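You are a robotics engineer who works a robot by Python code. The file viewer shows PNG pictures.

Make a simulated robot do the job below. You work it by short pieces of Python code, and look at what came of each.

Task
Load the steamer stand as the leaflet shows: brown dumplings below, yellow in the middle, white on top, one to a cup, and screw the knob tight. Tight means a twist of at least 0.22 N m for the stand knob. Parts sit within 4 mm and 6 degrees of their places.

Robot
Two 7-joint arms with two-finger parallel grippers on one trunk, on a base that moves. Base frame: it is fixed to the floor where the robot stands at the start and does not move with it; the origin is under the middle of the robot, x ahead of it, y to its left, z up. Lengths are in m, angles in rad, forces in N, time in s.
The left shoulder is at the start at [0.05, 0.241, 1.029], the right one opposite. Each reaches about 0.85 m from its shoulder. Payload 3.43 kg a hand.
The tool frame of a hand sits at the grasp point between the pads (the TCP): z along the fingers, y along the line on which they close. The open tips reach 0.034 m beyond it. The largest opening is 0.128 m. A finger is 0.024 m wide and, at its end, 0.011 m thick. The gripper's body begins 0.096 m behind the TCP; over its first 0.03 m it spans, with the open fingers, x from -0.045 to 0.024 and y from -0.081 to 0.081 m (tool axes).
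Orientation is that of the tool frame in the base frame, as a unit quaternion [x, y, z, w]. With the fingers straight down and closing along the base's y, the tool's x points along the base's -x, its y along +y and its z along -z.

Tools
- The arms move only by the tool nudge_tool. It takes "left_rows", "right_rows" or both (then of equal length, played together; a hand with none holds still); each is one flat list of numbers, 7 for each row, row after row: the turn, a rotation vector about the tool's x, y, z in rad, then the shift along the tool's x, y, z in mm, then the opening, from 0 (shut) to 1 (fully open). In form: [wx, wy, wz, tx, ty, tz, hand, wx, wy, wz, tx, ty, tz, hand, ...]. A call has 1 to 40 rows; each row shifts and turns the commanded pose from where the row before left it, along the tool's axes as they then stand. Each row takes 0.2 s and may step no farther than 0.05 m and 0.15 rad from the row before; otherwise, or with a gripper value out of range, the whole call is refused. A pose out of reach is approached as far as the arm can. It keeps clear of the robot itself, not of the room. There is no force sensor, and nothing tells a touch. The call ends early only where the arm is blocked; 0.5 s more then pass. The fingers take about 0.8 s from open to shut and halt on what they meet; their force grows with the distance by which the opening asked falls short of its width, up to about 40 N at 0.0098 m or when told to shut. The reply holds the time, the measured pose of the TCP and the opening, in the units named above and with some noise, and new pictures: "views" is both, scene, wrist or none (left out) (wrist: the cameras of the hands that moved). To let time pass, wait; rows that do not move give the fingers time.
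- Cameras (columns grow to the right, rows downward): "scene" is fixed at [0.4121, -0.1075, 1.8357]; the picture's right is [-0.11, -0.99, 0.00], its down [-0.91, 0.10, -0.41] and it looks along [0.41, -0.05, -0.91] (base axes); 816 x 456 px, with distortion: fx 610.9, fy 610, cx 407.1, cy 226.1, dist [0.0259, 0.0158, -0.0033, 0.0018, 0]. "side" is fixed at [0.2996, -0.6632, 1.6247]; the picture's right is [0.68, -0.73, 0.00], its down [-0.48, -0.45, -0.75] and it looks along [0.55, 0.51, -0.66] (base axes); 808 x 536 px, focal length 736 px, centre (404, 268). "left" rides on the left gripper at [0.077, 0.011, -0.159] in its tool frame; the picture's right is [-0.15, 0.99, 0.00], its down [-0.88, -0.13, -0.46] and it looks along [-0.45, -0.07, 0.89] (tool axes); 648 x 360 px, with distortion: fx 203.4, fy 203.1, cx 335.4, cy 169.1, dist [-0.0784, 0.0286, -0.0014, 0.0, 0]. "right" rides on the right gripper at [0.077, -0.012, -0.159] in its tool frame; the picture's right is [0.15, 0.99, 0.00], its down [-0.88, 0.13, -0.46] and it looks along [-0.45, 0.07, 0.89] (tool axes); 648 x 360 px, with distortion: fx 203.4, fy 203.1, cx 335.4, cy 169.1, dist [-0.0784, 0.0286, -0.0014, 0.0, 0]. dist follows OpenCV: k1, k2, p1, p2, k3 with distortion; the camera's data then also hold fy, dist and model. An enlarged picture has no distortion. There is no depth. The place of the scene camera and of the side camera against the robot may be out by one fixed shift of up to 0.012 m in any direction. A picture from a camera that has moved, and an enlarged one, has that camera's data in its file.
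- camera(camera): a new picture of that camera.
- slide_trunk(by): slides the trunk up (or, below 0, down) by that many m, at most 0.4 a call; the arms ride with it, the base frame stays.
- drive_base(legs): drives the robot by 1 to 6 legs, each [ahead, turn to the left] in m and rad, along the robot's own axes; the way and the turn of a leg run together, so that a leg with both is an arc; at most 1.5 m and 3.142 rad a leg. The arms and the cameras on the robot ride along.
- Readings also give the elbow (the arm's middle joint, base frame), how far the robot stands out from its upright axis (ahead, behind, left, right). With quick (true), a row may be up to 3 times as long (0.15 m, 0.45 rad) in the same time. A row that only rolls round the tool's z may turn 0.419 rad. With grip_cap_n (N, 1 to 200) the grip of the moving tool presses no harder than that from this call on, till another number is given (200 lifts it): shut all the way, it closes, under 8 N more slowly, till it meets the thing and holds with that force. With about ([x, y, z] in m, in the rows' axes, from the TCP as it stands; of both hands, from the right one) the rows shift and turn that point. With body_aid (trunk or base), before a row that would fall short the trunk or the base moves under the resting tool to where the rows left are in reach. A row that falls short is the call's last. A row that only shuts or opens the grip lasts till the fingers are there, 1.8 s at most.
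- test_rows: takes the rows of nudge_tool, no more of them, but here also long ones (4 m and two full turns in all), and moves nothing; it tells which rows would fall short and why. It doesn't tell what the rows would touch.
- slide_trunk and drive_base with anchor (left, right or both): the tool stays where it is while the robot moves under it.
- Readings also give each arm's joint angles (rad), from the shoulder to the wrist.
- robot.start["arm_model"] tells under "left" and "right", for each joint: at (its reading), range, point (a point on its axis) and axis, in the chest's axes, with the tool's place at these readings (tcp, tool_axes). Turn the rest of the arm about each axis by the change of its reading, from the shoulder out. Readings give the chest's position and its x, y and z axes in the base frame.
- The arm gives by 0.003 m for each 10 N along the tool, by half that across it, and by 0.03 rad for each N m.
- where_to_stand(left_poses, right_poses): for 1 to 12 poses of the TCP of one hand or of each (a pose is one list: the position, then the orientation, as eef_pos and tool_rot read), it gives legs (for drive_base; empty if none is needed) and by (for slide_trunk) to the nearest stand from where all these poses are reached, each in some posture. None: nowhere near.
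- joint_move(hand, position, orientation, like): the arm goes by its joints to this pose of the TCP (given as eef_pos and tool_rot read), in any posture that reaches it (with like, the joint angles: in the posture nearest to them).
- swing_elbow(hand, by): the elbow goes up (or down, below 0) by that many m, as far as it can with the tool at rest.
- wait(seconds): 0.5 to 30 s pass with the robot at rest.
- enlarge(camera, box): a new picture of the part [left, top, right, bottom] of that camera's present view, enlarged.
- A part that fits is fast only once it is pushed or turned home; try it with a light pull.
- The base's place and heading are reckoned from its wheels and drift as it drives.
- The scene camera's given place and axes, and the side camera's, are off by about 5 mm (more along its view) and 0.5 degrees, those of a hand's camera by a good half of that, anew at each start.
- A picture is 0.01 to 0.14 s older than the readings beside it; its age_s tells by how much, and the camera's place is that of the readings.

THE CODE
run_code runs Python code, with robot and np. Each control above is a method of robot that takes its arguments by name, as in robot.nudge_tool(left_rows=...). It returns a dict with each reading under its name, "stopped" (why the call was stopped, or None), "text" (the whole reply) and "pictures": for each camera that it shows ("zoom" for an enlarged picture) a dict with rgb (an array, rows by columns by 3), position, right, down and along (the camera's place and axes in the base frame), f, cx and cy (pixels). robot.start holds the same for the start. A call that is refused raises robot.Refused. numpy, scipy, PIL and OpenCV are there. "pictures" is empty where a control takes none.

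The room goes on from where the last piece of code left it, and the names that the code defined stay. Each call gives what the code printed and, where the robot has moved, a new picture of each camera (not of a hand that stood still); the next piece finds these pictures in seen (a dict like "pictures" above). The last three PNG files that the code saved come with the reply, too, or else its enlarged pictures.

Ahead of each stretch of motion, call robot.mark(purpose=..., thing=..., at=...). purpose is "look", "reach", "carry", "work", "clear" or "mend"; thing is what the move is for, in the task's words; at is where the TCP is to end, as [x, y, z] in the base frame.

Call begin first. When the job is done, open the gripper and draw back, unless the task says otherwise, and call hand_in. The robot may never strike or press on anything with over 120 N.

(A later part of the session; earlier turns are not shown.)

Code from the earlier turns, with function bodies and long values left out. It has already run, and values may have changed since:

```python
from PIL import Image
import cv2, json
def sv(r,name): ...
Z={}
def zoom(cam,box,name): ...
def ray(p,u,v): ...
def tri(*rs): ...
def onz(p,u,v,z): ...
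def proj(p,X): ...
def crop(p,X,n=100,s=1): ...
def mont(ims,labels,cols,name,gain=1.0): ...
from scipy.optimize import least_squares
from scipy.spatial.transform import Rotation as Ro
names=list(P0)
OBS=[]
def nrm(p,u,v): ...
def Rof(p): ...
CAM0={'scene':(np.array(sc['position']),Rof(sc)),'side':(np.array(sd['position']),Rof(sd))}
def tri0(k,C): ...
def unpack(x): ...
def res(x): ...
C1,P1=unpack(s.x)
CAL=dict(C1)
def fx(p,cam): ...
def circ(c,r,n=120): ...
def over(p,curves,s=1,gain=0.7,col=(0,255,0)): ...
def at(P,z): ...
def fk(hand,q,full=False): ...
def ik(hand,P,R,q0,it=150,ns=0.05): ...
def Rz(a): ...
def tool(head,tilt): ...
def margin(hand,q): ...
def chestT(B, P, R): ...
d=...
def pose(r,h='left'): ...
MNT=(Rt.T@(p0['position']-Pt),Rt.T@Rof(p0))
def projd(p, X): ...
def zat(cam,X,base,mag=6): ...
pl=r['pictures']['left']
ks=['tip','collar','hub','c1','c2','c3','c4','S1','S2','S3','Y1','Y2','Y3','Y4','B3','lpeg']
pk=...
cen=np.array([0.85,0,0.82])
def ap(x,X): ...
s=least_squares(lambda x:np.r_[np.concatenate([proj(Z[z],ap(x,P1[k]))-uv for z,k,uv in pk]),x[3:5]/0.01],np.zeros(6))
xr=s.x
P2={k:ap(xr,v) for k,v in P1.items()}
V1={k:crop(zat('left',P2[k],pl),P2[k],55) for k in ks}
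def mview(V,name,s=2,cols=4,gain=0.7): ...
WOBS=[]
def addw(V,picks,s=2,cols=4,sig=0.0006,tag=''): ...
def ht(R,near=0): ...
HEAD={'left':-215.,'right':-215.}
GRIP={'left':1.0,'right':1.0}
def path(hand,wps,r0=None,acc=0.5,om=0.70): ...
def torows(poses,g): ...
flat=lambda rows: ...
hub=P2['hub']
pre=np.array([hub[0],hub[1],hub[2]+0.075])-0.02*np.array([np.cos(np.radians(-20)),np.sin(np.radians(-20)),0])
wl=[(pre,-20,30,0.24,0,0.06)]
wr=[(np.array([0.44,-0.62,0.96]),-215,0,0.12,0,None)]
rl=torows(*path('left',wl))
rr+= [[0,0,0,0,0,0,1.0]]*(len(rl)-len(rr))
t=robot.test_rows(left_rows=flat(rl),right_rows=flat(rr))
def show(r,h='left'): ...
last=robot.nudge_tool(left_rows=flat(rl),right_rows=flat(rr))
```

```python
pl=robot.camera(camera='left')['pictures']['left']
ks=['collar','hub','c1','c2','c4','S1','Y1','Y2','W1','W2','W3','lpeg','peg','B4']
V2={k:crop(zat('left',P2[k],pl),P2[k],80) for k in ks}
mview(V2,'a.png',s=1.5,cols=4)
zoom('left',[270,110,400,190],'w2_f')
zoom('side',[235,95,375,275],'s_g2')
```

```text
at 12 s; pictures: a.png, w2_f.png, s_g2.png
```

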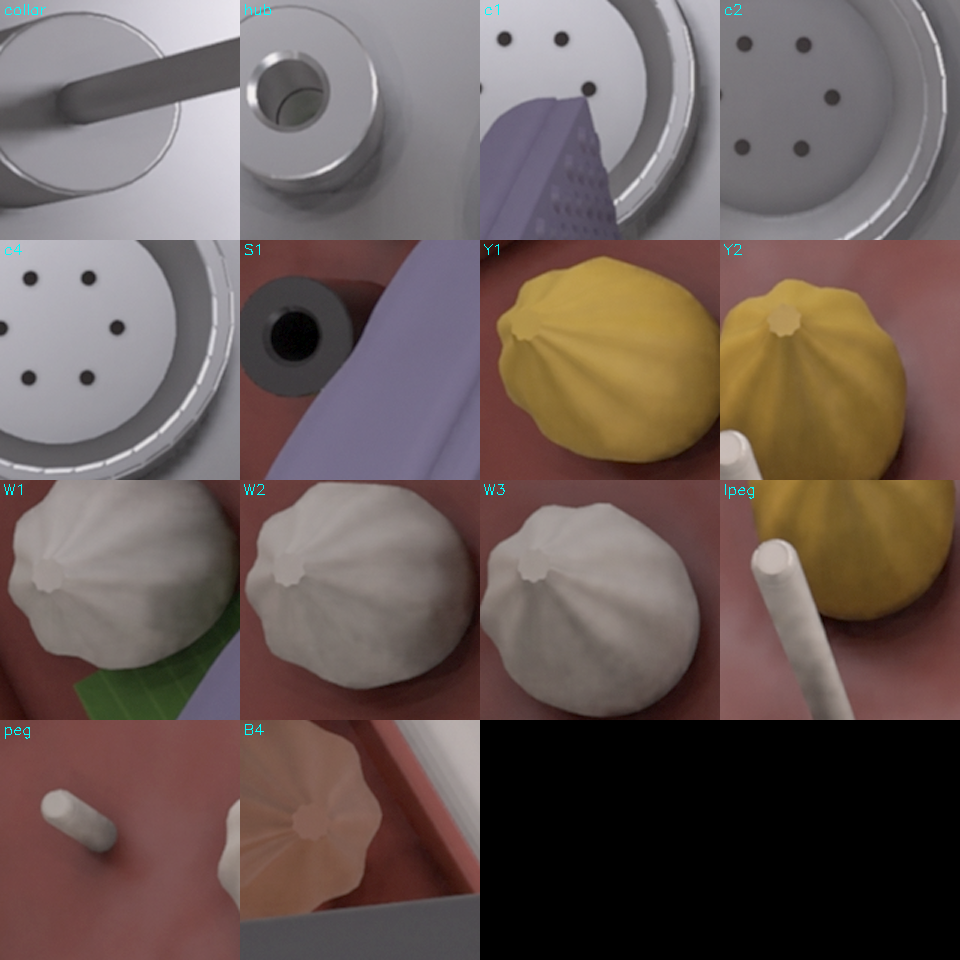

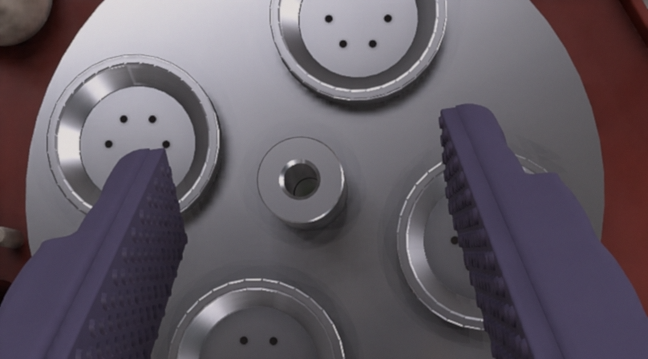

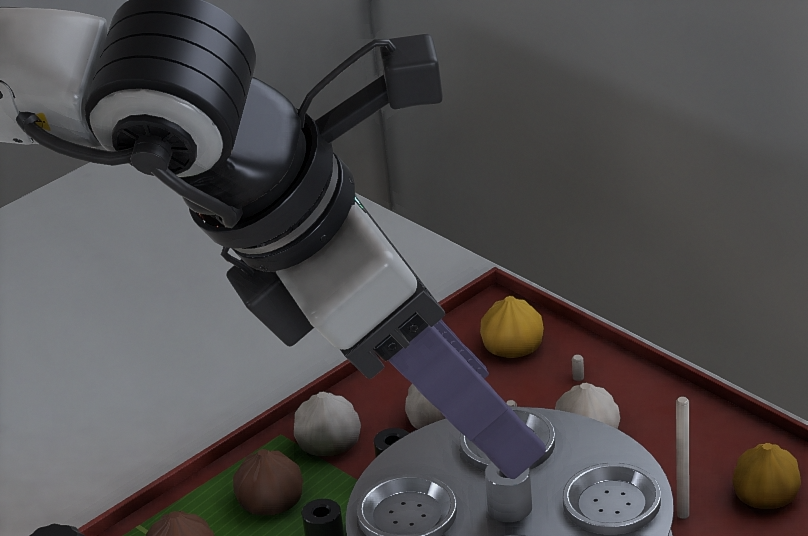

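```python
addw(V2,dict(hub=(290,91),c1=(533,88.5),c2=(772.5,96),c4=(58.7,327.8),S1=(294,336),Y1=(525,324),Y2=(784,320),W1=(48,574),W2=(289,569),W3=(533,565),lpeg=(774,554),peg=(56,804),B4=(310,821)),s=1.5,tag='v2')
def bundle(verbose=True):
    global CAL,PW,DM,xb
    pts=list(dict.fromkeys([o[1] for o in OBS]+[o[2] for o in WOBS])); tags=list(dict.fromkeys(o[5] for o in WOBS))
    nt=len(tags); o0=24+6*nt
    def un(x):
        G=Ro.from_rotvec(x[21:24]).as_matrix()
        C={c:(G@(CAM0[c][0]+x[6*i:6*i+3]-cen)+cen+x[18:21],G@Ro.from_rotvec(x[6*i+3:6*i+6]).as_matrix()@CAM0[c][1]) for i,c in enumerate(['scene','side'])}
        return C,{k:x[o0+3*i:o0+3+3*i] for i,k in enumerate(pts)},(x[12:15],Ro.from_rotvec(x[15:18]).as_matrix())
    def rs(x,det=False):
        C,P,(dt,dR)=un(x); r=[];d=[]
        for c,k,n in OBS:
            q=C[c][1].T@(P[k]-C[c][0]); r+=list((q[:2]/q[2]-n)/0.0002)
        E={t:(x[24+6*j:27+6*j],Ro.from_rotvec(x[27+6*j:30+6*j]).as_matrix()) for j,t in enumerate(tags)}
        for o,R,k,n,sg,tag in WOBS:
            q=(E[tag][1]@R@dR).T@(P[k]-(o+R@dt+E[tag][0])); e=(q[:2]/q[2]-n); r+=list(e/sg); d.append((tag,k,(e*q[2]*1000).round(2)))
        for j in range(nt): r+=list(x[24+6*j:27+6*j]/0.0005)+list(x[27+6*j:30+6*j]/0.001)
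        for i in range(2): r+=list(x[6*i:6*i+3]/0.004)+list(x[6*i+3:6*i+6]/0.006)
        r+=list(x[12:15]/0.002)+list(x[15:18]/0.004)+list(x[18:21]/[0.03,0.03,0.008])+list(x[21:24]/[0.001,0.001,0.03])
        for g in [names[:12],['S1','S2','S3'],['c1','c2','c3','c4']]:
            z=np.array([P[k][2] for k in g]); r+=list((z-z.mean())/0.0004)
        r+=list((P['tip'][:2]-P['collar'][:2])/0.0002)
        return d if det else np.array(r)
    x0=np.r_[np.zeros(o0),np.concatenate([PW[k] for k in pts])]; x0[18:21]=xr[:3]; x0[23]=xr[5]
    s=least_squares(rs,x0,loss='soft_l1',f_scale=2); xb=s.x; CAL,PW,DM=un(s.x)
    cov=np.linalg.inv(s.jac.T@s.jac); sdv=np.sqrt(np.diag(cov))
    print('rms',np.sqrt(np.mean(s.fun**2)),'\nfixed',s.x[:12],'\nmount',s.x[12:18],sdv[12:18],'\nglobal',s.x[18:24],'\nviews',s.x[24:o0].reshape(-1,6))
    if verbose:
        print([(a,b,tuple(float(x) for x in c)) for a,b,c in rs(s.x,True) if np.abs(c).max()>0.3])
        for i,k in enumerate(pts): print(k,PW[k],sdv[o0+3*i:o0+3+3*i])
PW=dict(P2); bundle()
def fw(p):
    q=dict(p); R=Rof(p); q['position']=np.array(p['position'])+R@DM[0]; R=R@DM[1]; q['right'],q['down'],q['along']=R[:,0],R[:,1],R[:,2]; return q
```

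```text
rms 0.5435095317169801 
fixed [-0.0032  0.0005  0.0022  0.0077 -0.0018 -0.0027  0.0032 -0.0008 -0.0024  0.0022 -0.0024 -0.0024] 
mount [ 0.0037  0.0006 -0.0001 -0.0013  0.0001 -0.0006] [0.0008 0.0008 0.0019 0.0014 0.0014 0.0032] 
global [-0.0008 -0.0206 -0.0006  0.0003 -0.0002 -0.019 ] 
views [[ 0.      0.0001  0.0001  0.     -0.0001 -0.0003]
 [-0.     -0.0001 -0.0001 -0.0001  0.      0.0004]]
[('v1', 'c4', (-0.11, -0.31)), ('v1', 'Y1', (-0.06, 0.48)), ('v1', 'Y2', (-0.19, -0.39)), ('v1', 'Y3', (0.32, -0.31)), ('v1', 'Y4', (0.32, -0.58)), ('v1', 'B3', (-0.14, -0.67))]
Y1 [1.0545 0.1639 0.8205] [0.0017 0.0015 0.0025]
Y2 [ 1.05   -0.0517  0.8203] [0.0013 0.001  0.0025]
Y3 [ 0.7592 -0.061   0.8204] [0.0007 0.0007 0.0025]
Y4 [ 0.7119 -0.1146  0.8204] [0.0007 0.0007 0.0025]
W1 [0.9115 0.1773 0.8204] [0.0014 0.0013 0.0025]
W2 [0.9707 0.1431 0.8202] [0.0014 0.0013 0.0025]
W3 [1.0214 0.0664 0.8205] [0.0014 0.0011 0.0025]
W4 [0.7159 0.111  0.8203] [0.0011 0.0011 0.0025]
B1 [0.8531 0.162  0.8203] [0.0013 0.0012 0.0025]
B2 [0.7844 0.1563 0.8204] [0.0012 0.0012 0.0025]
B3 [0.7294 0.0295 0.8203] [0.0009 0.0009 0.0025]
B4 [ 0.7727 -0.1128  0.8201] [0.0007 0.0006 0.0024]
S1 [0.9173 0.1232 0.8116] [0.0013 0.0012 0.0025]
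S2 [0.8471 0.1057 0.8116] [0.0011 0.0011 0.0025]
S3 [ 0.6972 -0.0254  0.8116] [0.0008 0.0008 0.0025]
K [0.7249 0.1847 0.8259] [0.0013 0.0014 0.0025]
tip [ 0.7785 -0.3159  0.9922] [0.0009 0.0008 0.0022]
collar [ 0.7784 -0.3159  0.8036] [0.0009 0.0009 0.0026]
hub [ 0.8913 -0.0039  0.8744] [0.0009 0.0008 0.0024]
lpeg [ 1.0036 -0.028   0.8695] [0.0012 0.0009 0.0024]
peg [1.0573 0.1087 0.8006] [0.0016 0.0013 0.0026]
c1 [0.929  0.0363 0.8483] [0.0011 0.0009 0.0024]
c2 [0.8513 0.0342 0.8484] [0.0009 0.0008 0.0024]
c3 [ 0.8535 -0.0438  0.8484] [0.0008 0.0006 0.0024]
c4 [ 0.9312 -0.0415  0.8484] [0.001  0.0007 0.0024]
at 12 s; pictures: none, as the robot has not moved
```

```python
def fingers(P,R,w,a=0.012,t=0.011,zt=0.034):
    cv=[]
    for sg in (1,-1):
        for y in (w/2,w/2+t):
            cv.append(np.array([P+R@[x,sg*y,zt] for x in np.linspace(-a,a,9)]))
            for x in (-a,a): cv.append(np.array([P+R@[x,sg*y,z] for z in np.linspace(zt-0.03,zt,7)]))
    return cv
P,R=pose(last); w=last['left_opening']
sd=robot.camera(camera='side')['pictures']['side']; sc=robot.camera(camera='scene')['pictures']['scene']
tipc=P+R@[0,0,0.02]
a=crop(fx(zat('side',tipc,fx(sd,'side')),'side'),tipc,200); b=crop(fx(zat('scene',tipc,fx(sc,'scene')),'scene'),tipc,200)
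Z['f_side']=a;Z['f_scene']=b
Image.fromarray(np.hstack([over(a,fingers(P,R,w),1.7),over(b,fingers(P,R,w),1.7)])).save('a.png')
Image.fromarray(over(fw(Z['w2_f']),fingers(P,R,w),2)).save('b.png')
```

```text
at 12 s; pictures: a.png, b.png
```

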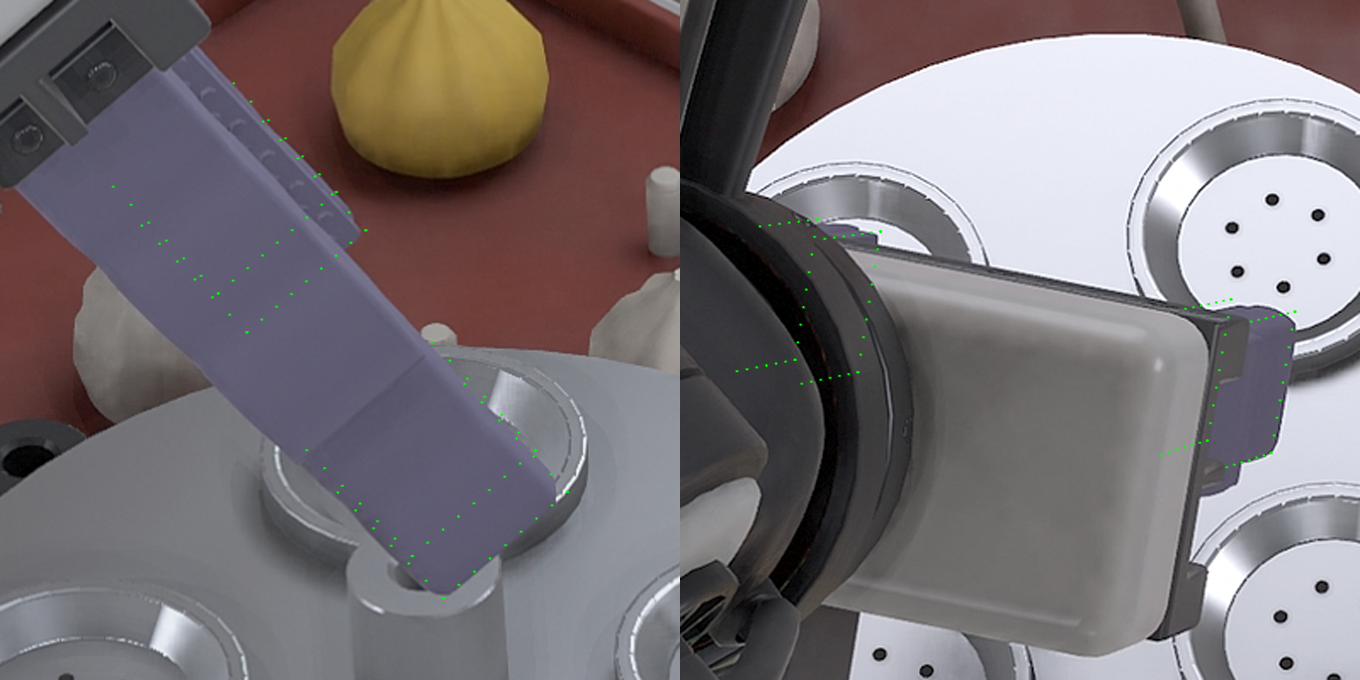

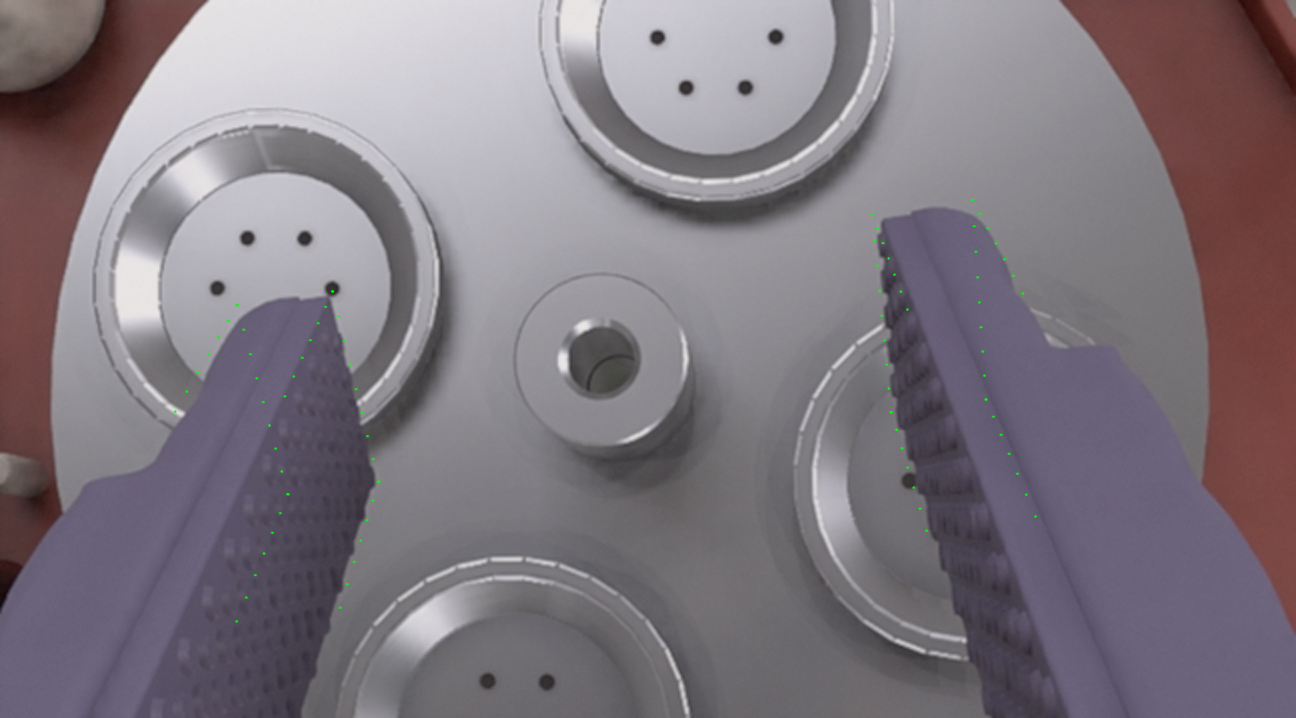

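```python
def rayd(p,u,v):
    if 'dist' in p:
        K=np.array([[p['f'],0,p['cx']],[0,p['fy'],p['cy']],[0,0,1]]); x,y=cv2.undistortPoints(np.array([[[u,v]]],float),K,np.array(p['dist']))[0,0]
        return ray(p,p['cx']+p['f']*x,p['cy']+p['f']*y)
    return ray(p,u,v)
for a,b in [((418,50),(528,167)),((431,203),(457,357)),((641,171),(724,510))]: print(tri(rayd(fx(sc,'scene'),*a),rayd(fx(sd,'side'),*b)))
def rnd(P): return [round(float(x),4) for x in P]
def go(wps,purpose,thing,hand='left',shut=False,cap=None,extra=None,acc=0.5,views=None,test=True):
    global last
    poses,g=path(hand,wps,acc=acc); rows=torows(poses,g)
    if shut: rows.append([0,0,0,0,0,0,0.0])
    if extra: rows+=extra
    chunks=[rows] if len(rows)<=40 else [rows[:len(rows)//2],rows[len(rows)//2:]]
    if test:
        t=robot.test_rows(**{hand+'_rows':flat(chunks[0])})
        if 'every row is in reach' not in t['text']: raise Exception(t['text'])
    robot.mark(purpose=purpose,thing=thing,at=rnd(wps[-1][0]))
    for c in chunks:
        kw={hand+'_rows':flat(c)}
        if cap is not None: kw['grip_cap_n']=cap
        if views: kw['views']=views
        last=robot.nudge_tool(**kw); GRIP[hand]=c[-1][6]
        if last['stopped']: break
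    HEAD[hand]=wps[-1][1]
    print(len(rows),'rows; err mm',((pose(last,hand)[0]-wps[-1][0])*1000).round(1),end=' '); show(last,hand)
    if last['stopped']: raise Exception(last['text'])
    return last
def tcp(X,h,t,g): return np.array(X)-tool(h,t)@np.array(g)
up=np.array([0,0,1.])
GP=np.array([-0.006,0,0.034]); hp,tp=-20,30
Xb=PW['hub']-0.030*up
Pg=tcp(Xb+0.012*up,hp,tp,GP)
go([(Pg+0.025*up,hp,tp,0.12,0.015,0.038),(Pg,hp,tp,0.05,0,None)],'reach','first steamer plate',shut=True,cap=30)
pl=robot.camera(camera='left')['pictures']['left']
Z['a']=zat('left',PW['hub'],fw(pl),5); Image.fromarray(over(fw(Z['a']),[circ(PW['hub'],0.011,40)]+fingers(*pose(last),last['left_opening']),1.5)).save('a.png')
Z['b']=zat('side',PW['hub'],fx(sd,'side'),6); Image.fromarray(over(fx(Z['b'],'side'),[circ(PW['hub'],0.011,40)]+fingers(*pose(last),last['left_opening']),1.2)).save('b.png')
```

```text
(array([ 1.0666, -0.2204,  1.0448]), [np.float64(0.0008985138569381851), np.float64(0.0008985138569383238)])
(array([ 0.9197, -0.2268,  0.7735]), [np.float64(0.0026118078070586225), np.float64(0.002611807807058647)])
(array([ 0.9304, -0.6434,  0.782 ]), [np.float64(0.0009247518932658889), np.float64(0.0009247518932659683)])
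5 rows; err mm [-0.3 -1.8  0. ] t 14.3 stopped None P [ 0.8799 -0.0017  0.8889] ht [-19.89  29.65] roll -0.02 open 0.0218 q [1.888, 1.761, -2.171, 2.042, -2.108, 0.929, 0.74] elbow [0.5801, 0.2623, 1.1674] chest z 1.1911
at 14 s; pictures: scene, left, side, a.png, b.png
```

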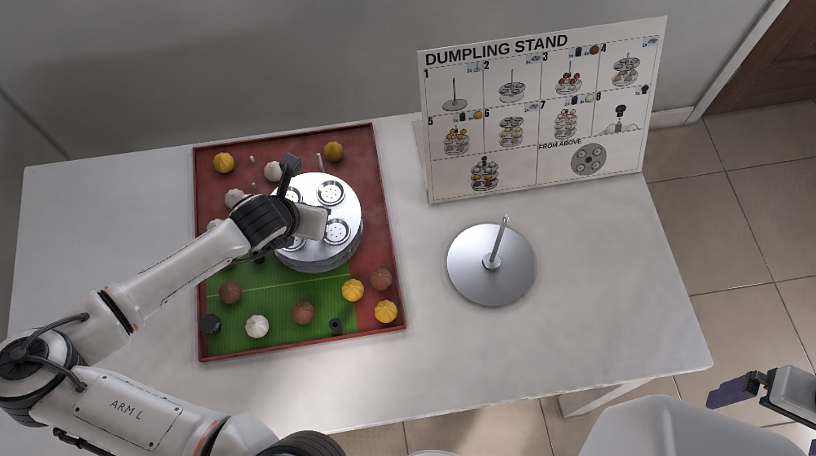

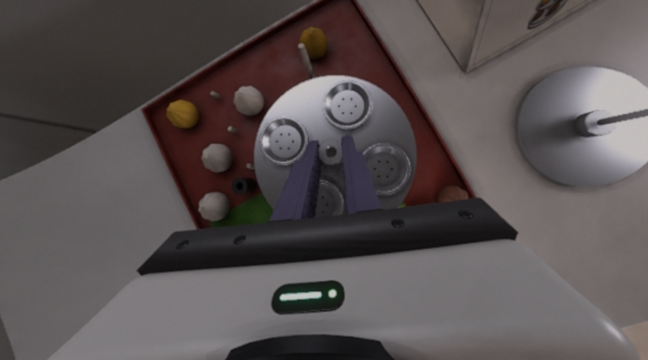

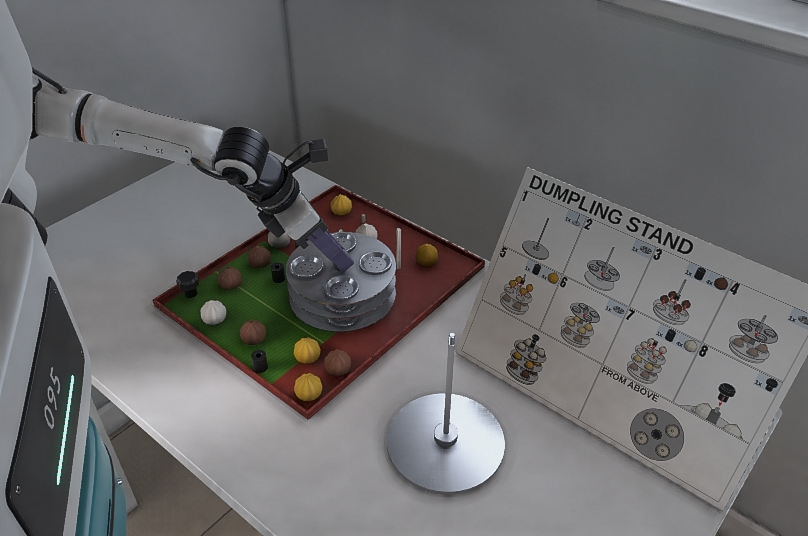

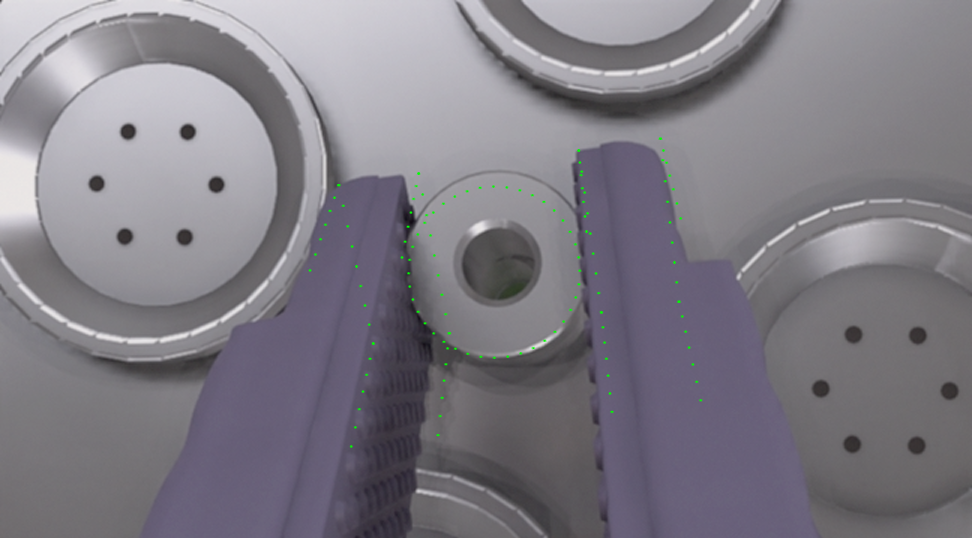

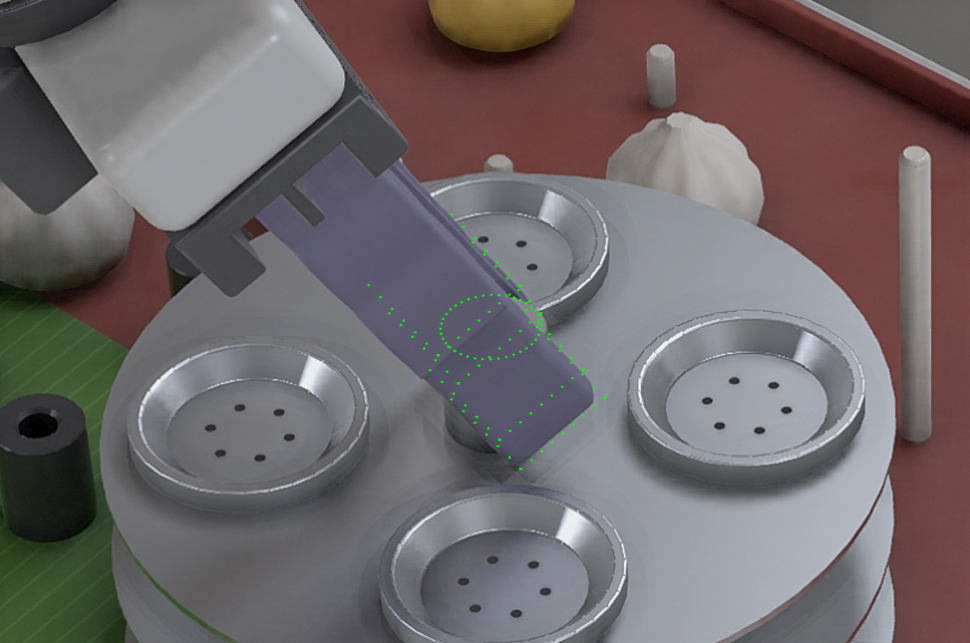

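```python
from scipy import ndimage as ni
def dots(p,X,rpx):
    """sub-pixel dark dot nearest to projection of each X"""
    g=p['rgb'].astype(float).mean(2); bg=ni.median_filter(g,size=int(rpx*5)|1); d=np.clip((bg-g)/np.maximum(bg,10),0,1)
    lab,n=ni.label(d>0.3); out=[]
    for i,sl in enumerate(ni.find_objects(lab)):
        m=lab[sl]==i+1; A=m.sum(); hh,ww=m.shape
        if 0.35*np.pi*rpx**2<A<2.2*np.pi*rpx**2 and A>0.55*hh*ww and 0.5<hh/ww<2:
            w=d[sl]*m; c=ni.center_of_mass(w); out.append((c[1]+sl[1].start,c[0]+sl[0].start))
    return np.array(out)
pz=fw(zat('left',PW['hub'],fw(pl),2.4)); print(pz['f'])
D=dots(pz,None,0.001/0.22*pz['f']); Q=np.array([onz(pz,u,v,PW['c1'][2]) for u,v in D])
for k in ['c1','c2','c3','c4']:
    m=np.linalg.norm(Q-PW[k],axis=1)<0.013
    if m.sum():
        c=Q[m].mean(0); e=Q[m]-c; print(k,m.sum(),c,(c-PW[k])*1000,np.hypot(e[:,0],e[:,1]).round(4),np.sort(np.degrees(np.arctan2(e[:,1],e[:,0]))%60).round(1))
Image.fromarray(over(pz,[Q],2)).save('a.png')
cc=np.mean([PW[k] for k in ['c1','c2','c3','c4']],0); print(cc,[(np.linalg.norm(PW[k]-cc).round(4),np.degrees(np.arctan2(*(PW[k]-cc)[1::-1])).round(1)) for k in ['c1','c2','c3','c4']])
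```

```text
467.3
c1 6 [0.9304 0.0354 0.8483] [ 1.4235 -0.8634  0.    ] [0.0091 0.0091 0.009  0.0091 0.0091 0.009 ] [1.2 1.3 1.3 1.4 1.5 1.8]
c2 4 [0.8503 0.0301 0.8483] [-1.0161 -4.072  -0.0613] [0.008  0.0053 0.007  0.0077] [ 2.3  4.4 25.9 37.6]
c3 6 [ 0.8542 -0.0449  0.8483] [ 0.7371 -1.0498 -0.1515] [0.009  0.009  0.0091 0.0091 0.009  0.009 ] [1.2 1.3 1.4 1.4 1.6 1.7]
c4 6 [ 0.9323 -0.0428  0.8483] [ 1.0829 -1.2774 -0.069 ] [0.009  0.009  0.0091 0.0091 0.009  0.009 ] [1.1 1.2 1.4 1.5 1.6 1.7]
[ 0.8913 -0.0037  0.8484] [(np.float64(0.055), np.float64(46.7)), (np.float64(0.055), np.float64(136.5)), (np.float64(0.0551), np.float64(-133.3)), (np.float64(0.055), np.float64(-43.4))]
at 14 s; pictures: a.png
```

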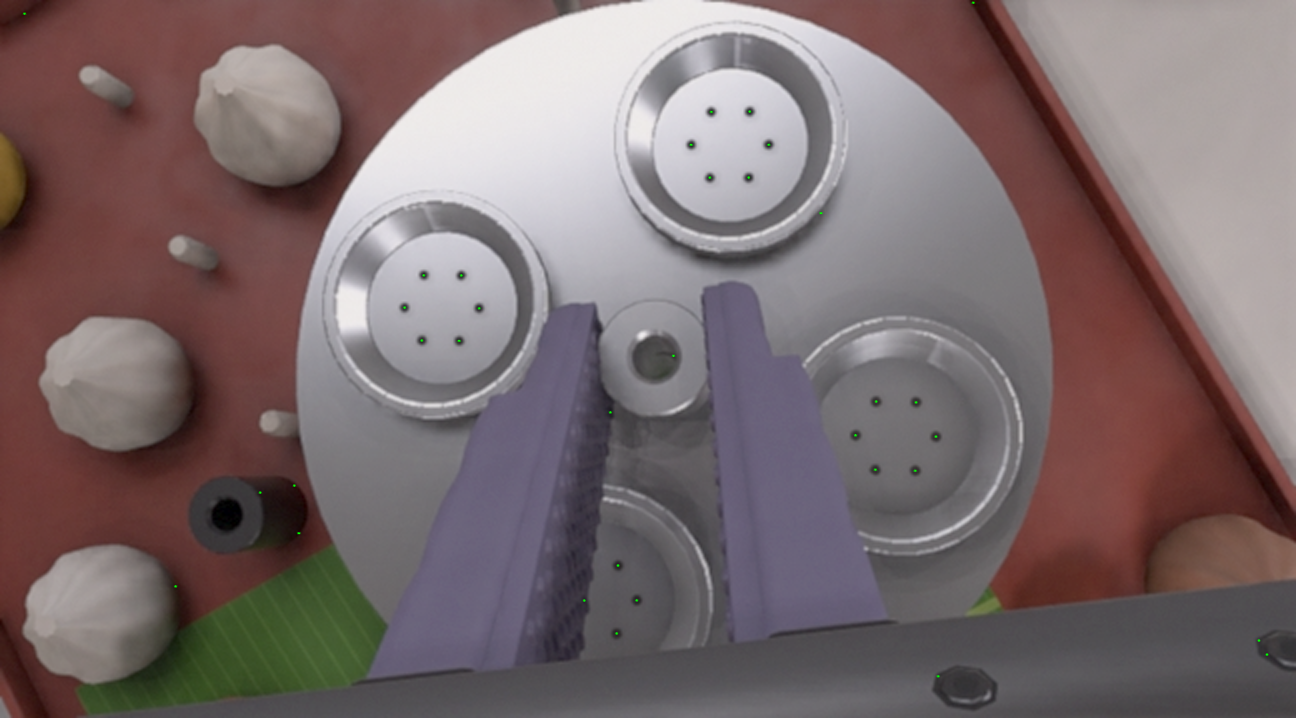

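```python
def platedots(ph=0):
    return np.array([[0.055*np.cos(a)+0.009*np.cos(b),0.055*np.sin(a)+0.009*np.sin(b),0.004] for a in np.radians(45+90*np.arange(4)) for b in np.radians(ph+60*np.arange(6))])
def platefit(ps,X0,yaw0,tiltsig=None,zsig=None,name=None):
    """ps: corrected pictures; X0: bottom centre guess; yaw0 deg (cups at yaw0+45)"""
    Ds=[dots(p,None,0.001/np.linalg.norm(X0-p['position'])*p['f']) for p in ps]; best=None
    mm=[p['f']/np.linalg.norm(X0-p['position'])/1000 for p in ps]
    for ph in (0,30):
        M=platedots(ph)
        def W(x): return (Ro.from_rotvec([x[3],x[4],0])*Ro.from_rotvec([0,0,x[5]])).apply(M)+x[:3]
        cand=[]
        for dx in np.arange(-6,6.1,1.5):
          for dy in np.arange(-6,6.1,1.5):
            for da in np.arange(-6,6.1,1.5):
                x=np.r_[X0+[dx/1000,dy/1000,0],0,0,np.radians(yaw0+da)]; w=W(x)
                cand.append((sum(np.minimum(np.linalg.norm(proj(p,w)[:,None]-D[None],axis=2).min(1)/m,2.5).sum() for p,D,m in zip(ps,Ds,mm) if len(D)),x))
        x=min(cand,key=lambda c:c[0])[1]
        for th in (2.5,1.2,0.6):
            pr=[]
            for p,D,m in zip(ps,Ds,mm):
                if not len(D): pr.append(([],np.zeros((0,2)))); continue
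                d=np.linalg.norm(proj(p,W(x))[:,None]-D[None],axis=2); i=np.where(d.min(1)<th*m)[0]; pr.append((i,D[d.argmin(1)[i]]))
            f=lambda x:np.r_[np.concatenate([((proj(p,W(x)[i])-D)/m/0.08).ravel() for p,(i,D),m in zip(ps,pr,mm) if len(i)]+[[]]),x[3:5]/(tiltsig or 0.05),(x[2]-X0[2])/(zsig or 0.01),(x[:2]-X0[:2])/0.02,(x[5]-np.radians(yaw0))]
            s=least_squares(f,x,loss='soft_l1'); x=s.x
        n=[len(i) for i,_ in pr]
        if best is None or sum(n)>sum(best[0]): best=(n,x,np.sqrt(np.mean(s.fun**2)),W(x))
    n,x,rm,w=best; Rp=(Ro.from_rotvec([x[3],x[4],0])*Ro.from_rotvec([0,0,x[5]])).as_matrix()
    print('plate: dots',n,'rms %.2f'%rm,'bottom',x[:3],'tilt deg',np.degrees(x[3:5]).round(2),'yaw %.2f'%np.degrees(x[5]))
    if name: Image.fromarray(over(ps[0],[w],1.3)).save(name)
    return x[:3],Rp
Xp,Rp=platefit([pz],Xb,1.5)
P,R=pose(last); gin=R.T@(Xp-P); print('in hand',gin)
rod=PW['tip'].copy(); hs=-21.5
P=pose(last)[0]; Pa=tcp(rod+0.008*up,hs,tp,gin)
go([(P+0.05*up,hp,tp,0.12,0.04,None),(np.r_[P[:2]+0.35*(Pa[:2]-P[:2]),Pa[2]+0.02],hp,tp,0.2,0.08,None),(Pa+0.02*up,hs,tp,0.2,0.018,None),(Pa,hs,tp,0.05,0,None)],'carry','first steamer plate',acc=0.35)
def look(X,mag=2.4):
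    pl=robot.camera(camera='left')['pictures']['left']; return fw(zat('left',X,fw(pl),mag))
def lookf(cam,X,mag=5): return fx(zat(cam,X,fx({'side':sd,'scene':sc}[cam],cam),mag),cam)
P,R=pose(last); Xe=P+R@gin
pz=look(Xe); Xp,Rp=platefit([pz],Xe,0); print('in hand',R.T@(Xp-P),'off rod mm',(Xp-rod)*1000)
p2=lookf('side',Xe,4); p3=lookf('scene',Xe,4); X2,_=platefit([p2,p3],Xe,0); print('fixed cams: off rod mm',(X2-rod)*1000)
p6=crop(look(Xe,6),Xe+0.015*up,110)
Image.fromarray(np.hstack([over(p6,[],3),over(p6,[circ(rod,0.003,24),circ(Xp,0.0045,30),circ(Xp+Rp@[0,0,0.03],0.012,50)],3)])).save('a.png')
```

```text
plate: dots [21] rms 0.42 bottom [ 0.8921 -0.0048  0.8455] tilt deg [ 0.31 -0.01] yaw 1.50
in hand [-0.0106 -0.0012  0.0439]
14 rows; err mm [-0.7  2.   1.4] t 17.6 stopped None P [ 0.7654 -0.3104  1.0449] ht [-21.29  30.  ] roll 0.15 open 0.0217 q [1.984, 0.749, -1.84, 2.073, -1.824, 1.431, 1.581] elbow [0.7296, 0.0201, 1.2791] chest z 1.1909
plate: dots [21] rms 0.34 bottom [ 0.7776 -0.3149  1.0002] tilt deg [ 0.06 -0.22] yaw 0.28
in hand [-0.0111 -0.0003  0.0452] off rod mm [-0.8603  0.9682  8.0373]
plate: dots [20, 4] rms 1.18 bottom [ 0.7753 -0.315   1.0006] tilt deg [-0.08 -0.23] yaw 0.17
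fixed cams: off rod mm [-3.2022  0.8724  8.4391]
at 18 s; pictures: scene, left, side, a.png
```

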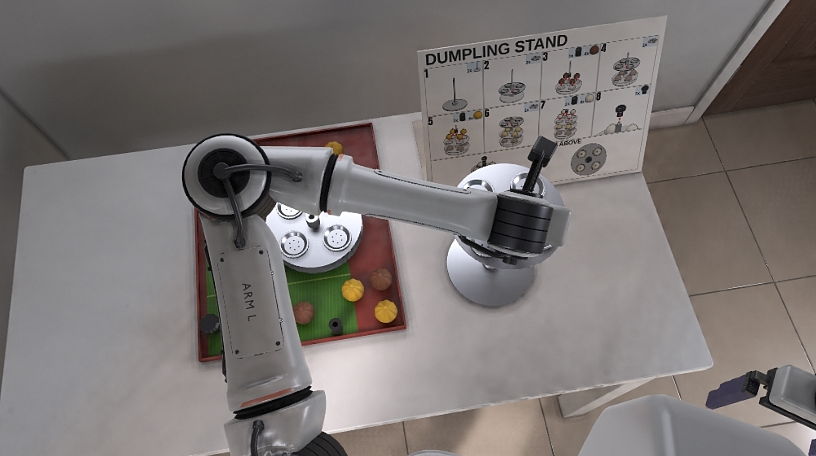

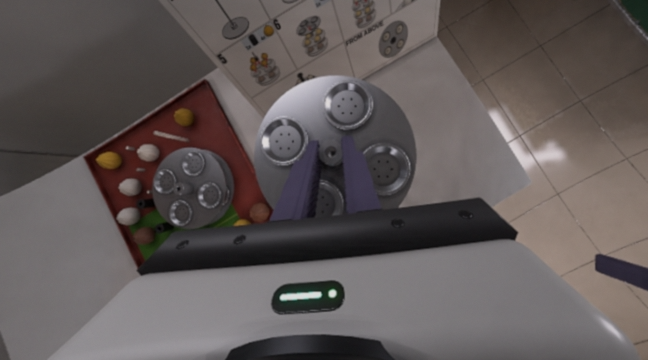

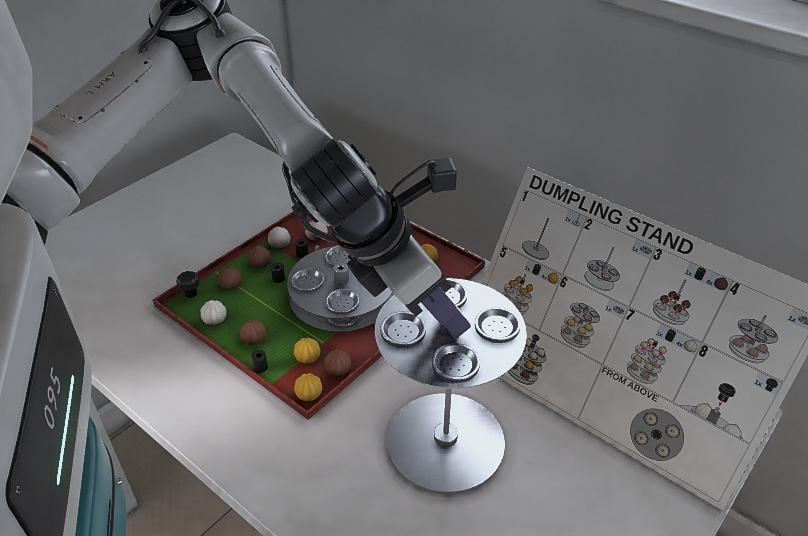

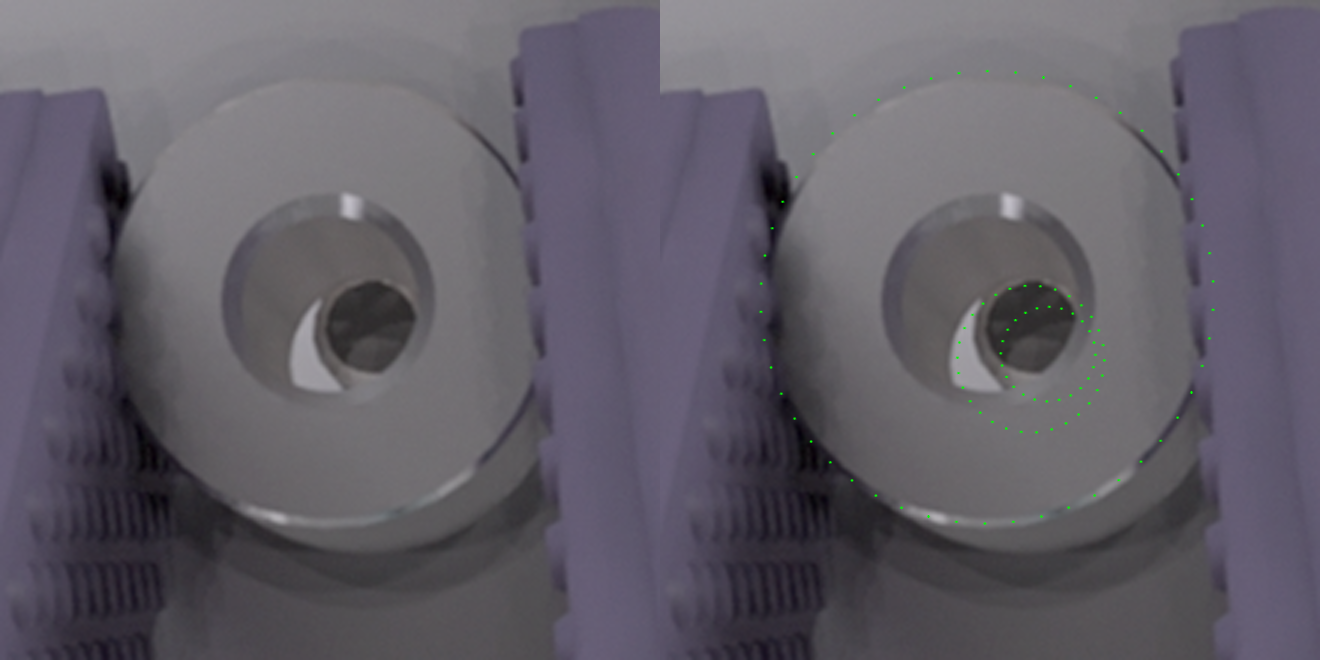

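```python
MN=[]
def addm(r):
    p=r['pictures']['left']; P,R=pose(r); MN.append((R.T@(np.array(p['position'])-P),R.T@Rof(p)))
    global MNT; MNT=(np.mean([m[0] for m in MN],0),Ro.from_matrix([m[1] for m in MN]).mean().as_matrix())
addm(robot.start); addm(last); print(MN[0][0],MN[1][0])
def now():
    p=robot.camera(camera='left')['pictures']['left']; R=Rof(p)@MNT[1].T; P=np.array(p['position'])-R@MNT[0]
    return {'left_eef_pos':P,'left_tool_rot':Ro.from_matrix(R).as_quat()}
print(pose(now())[0],pose(last)[0])
rodw=onz(p6,377/3-.33,325/3-.33,rod[2]); print('rod by wrist',rodw,(rodw-Xp)*1000)
def step(d,purpose,thing,v=0.04,dh=0,dt=0,op=None,**kw):
    P,R=pose(last); h,t=ht(R,HEAD['left'])
    return go([(P+np.array(d),h+dh,t+dt,v,0,op)],purpose,thing,**kw)
d=rodw-Xp; d[2]=-0.005
step(d,'carry','first steamer plate',v=0.02)
def holeview(Xe,yaw=0):
    pz=look(Xe); Xp,Rp=platefit([pz],Xe,yaw)
    p6=crop(look(Xe,6),Xe+0.015*up,110)
    Image.fromarray(np.hstack([over(p6,[],3),over(p6,[circ(at(Xp,rod[2]),0.003,24),circ(Xp+Rp@[0,0,0.03],0.012,50)],3)])).save('a.png')
    return Xp,Rp,p6
Xp,Rp,p6=holeview(Xp+d); print((Xp-rodw)*1000,pose(now())[0])
X2,_=platefit([lookf('side',Xp,4)],Xp,0,zsig=0.0005); print('fixed cams: off rod mm',(X2-rod)*1000)
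```

```text
Traceback (most recent call last):
  File "code25", line 5, in <module>
    addm(robot.start); addm(last); print(MN[0][0],MN[1][0])
                       ~~~~^^^^^^
  File "code25", line 3, in addm
    p=r['pictures']['left']; P,R=pose(r); MN.append((R.T@(np.array(p['position'])-P),R.T@Rof(p)))
      ~~~~~~~~~~~~~^^^^^^^^
KeyError: 'left'
at 18 s; pictures: none, as the robot has not moved
```

```python
def now():
    p=robot.camera(camera='left')['pictures']['left']; R=Rof(p)@MNT[1].T; P=np.array(p['position'])-R@MNT[0]
    return {'left_eef_pos':P,'left_tool_rot':Ro.from_matrix(R).as_quat()}
print(pose(now())[0],pose(last)[0])
rodw=onz(p6,377/3-.33,325/3-.33,rod[2]); print('rod by wrist',rodw,(rodw-Xp)*1000)
def step(d,purpose,thing,v=0.04,dh=0,dt=0,op=None,**kw):
    P,R=pose(last); h,t=ht(R,HEAD['left'])
    return go([(P+np.array(d),h+dh,t+dt,v,0,op)],purpose,thing,views='wrist',**kw)
d=rodw-Xp; d[2]=-0.005
step(d,'carry','first steamer plate',v=0.02); addm(last); print(MN[0][0],MN[1][0])
def holeview(Xe,yaw=0):
    pz=look(Xe); Xp,Rp=platefit([pz],Xe,yaw)
    p6=crop(look(Xe,6),Xe+0.015*up,110)
    Image.fromarray(np.hstack([over(p6,[],3),over(p6,[circ(at(Xp,rod[2]),0.003,24),circ(Xp+Rp@[0,0,0.03],0.012,50)],3)])).save('a.png')
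    return Xp,Rp,p6
Xp,Rp,p6=holeview(Xp+d); print((Xp-rodw)*1000,pose(now())[0])
X2,_=platefit([lookf('side',Xp,4)],Xp,0,zsig=0.0005); print('fixed cams: off rod mm',(X2-rod)*1000)
```

```text
[ 0.7644 -0.3103  1.0436] [ 0.7654 -0.3104  1.0449]
rod by wrist [ 0.7804 -0.3162  0.9922] [ 2.7811 -1.2489 -8.0373]
2 rows; err mm [ 1.1 -0.6  0.6] t 18.4 stopped None P [ 0.7693 -0.3122  1.0405] ht [-21.65  30.25] roll 0.12 open 0.0217 q [1.97, 0.75, -1.847, 2.068, -1.845, 1.419, 1.576] elbow [0.7284, 0.0223, 1.2786] chest z 1.1909
[ 0.0777  0.0111 -0.1585] [ 0.0749  0.0122 -0.1574]
plate: dots [21] rms 0.35 bottom [ 0.7804 -0.3172  0.9948] tilt deg [ 0.03 -0.47] yaw -0.22
[ 0.0208 -1.0324  2.6407] [ 0.7682 -0.3124  1.0393]
plate: dots [20] rms 0.31 bottom [ 0.7783 -0.317   0.9957] tilt deg [-0.11 -0.56] yaw -0.35
fixed cams: off rod mm [-0.2054 -1.1614  3.5165]
at 18 s; pictures: scene, left, side, a.png
```

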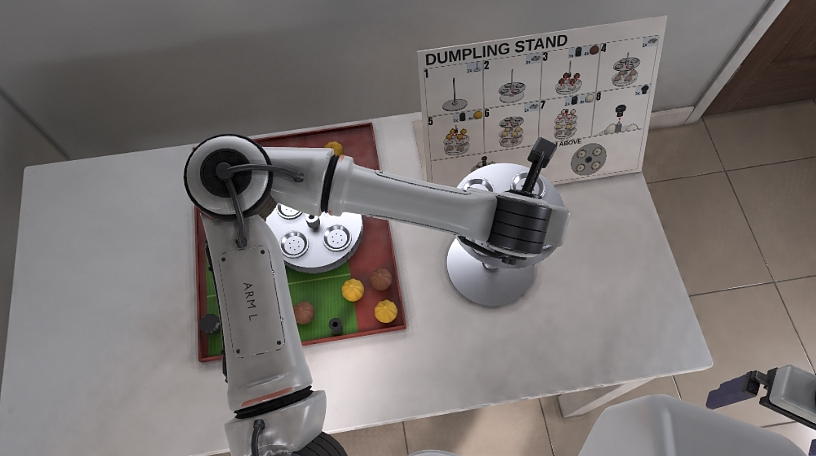

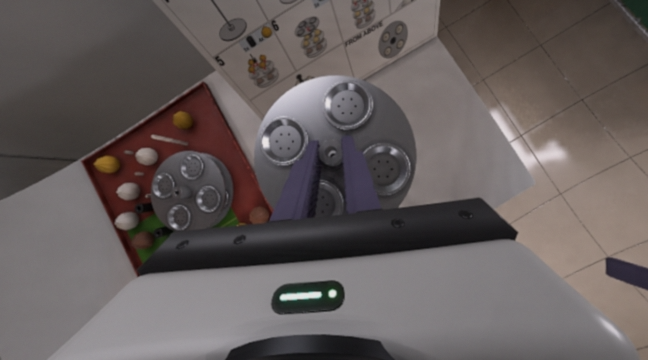

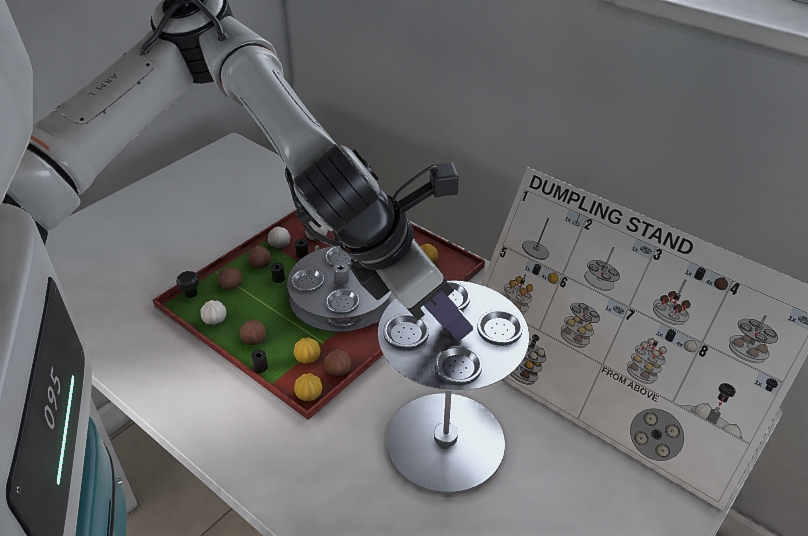

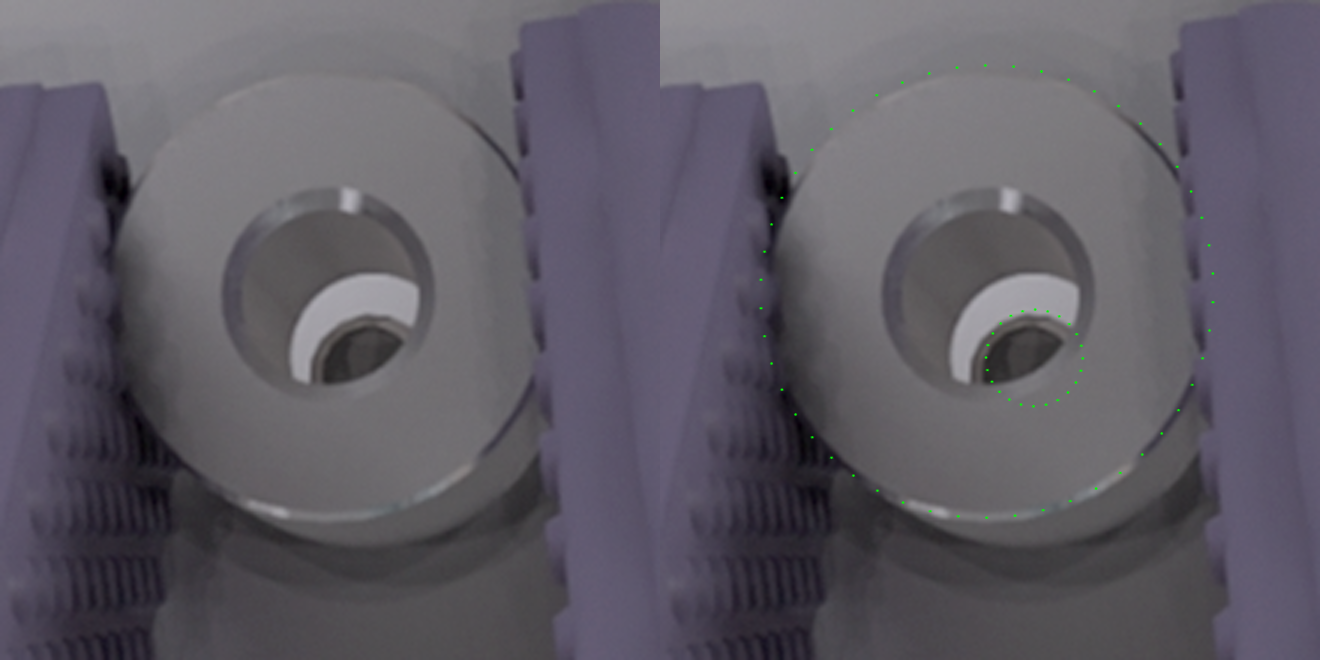

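```python
print(Ro.from_matrix(MN[0][1].T@MN[1][1]).as_rotvec(), last['left_tool_rot'],last['left_eef_pos'])
print({k:v for k,v in last['pictures']['left'].items() if k!='rgb'})
for i in range(3):
    p=robot.camera(camera='left')['pictures']['left']; print(p['position'],p['along'],p['age_s'])
q=last['left_joint angles']; Pm,Rm=fk('left',q); A=np.array(last['chest axes']); print(A, last['chest position'], last['robot x, y, heading'])
for M in (A,A.T): print(M@Pm+last['chest position'],ht(M@Rm))
print(ht(pose(last)[1]),ht(Rof(p)@MN[0][1].T))
```

```text
[-0.0006 -0.0001  0.0027] [0.948, -0.181, 0.256, 0.05] [0.7693, -0.3122, 1.0405]
{'position': array([ 0.7514, -0.3178,  1.2142]), 'right': array([-0.4845, -0.8717, -0.0723]), 'down': array([-0.8713,  0.4884, -0.0488]), 'along': array([ 0.0779,  0.0394, -0.9961]), 'f': 203.4, 'cx': 335.4, 'cy': 169.1, 'fy': 203.1, 'dist': array([-0.0784,  0.0286, -0.0014,  0.    ,  0.    ]), 'model': 'radial', 'age_s': 0.078}
[ 0.7514 -0.3178  1.2142] [ 0.0779  0.0394 -0.9961] 0.078
[ 0.7514 -0.3178  1.2142] [ 0.0779  0.0394 -0.9961] 0.078
[ 0.7514 -0.3178  1.2142] [ 0.0779  0.0394 -0.9961] 0.078
[[ 0.816  -0.5781 -0.0001]
 [ 0.5781  0.816   0.    ]
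 [ 0.0001  0.      1.    ]] [0.2528, -0.1785, 1.1909] [0.251, -0.1777, -0.618]
[0.5501 0.2629 1.0403] (np.float64(48.955783526895374), np.float64(30.12744174735091))
[ 0.7678 -0.3125  1.0402] (np.float64(-21.675986216314705), np.float64(30.117837922480643))
(np.float64(-21.651550482697672), np.float64(30.247040298166965)) (np.float64(-21.80370755919147), np.float64(30.206723152797533))
at 18 s; pictures: none, as the robot has not moved
```

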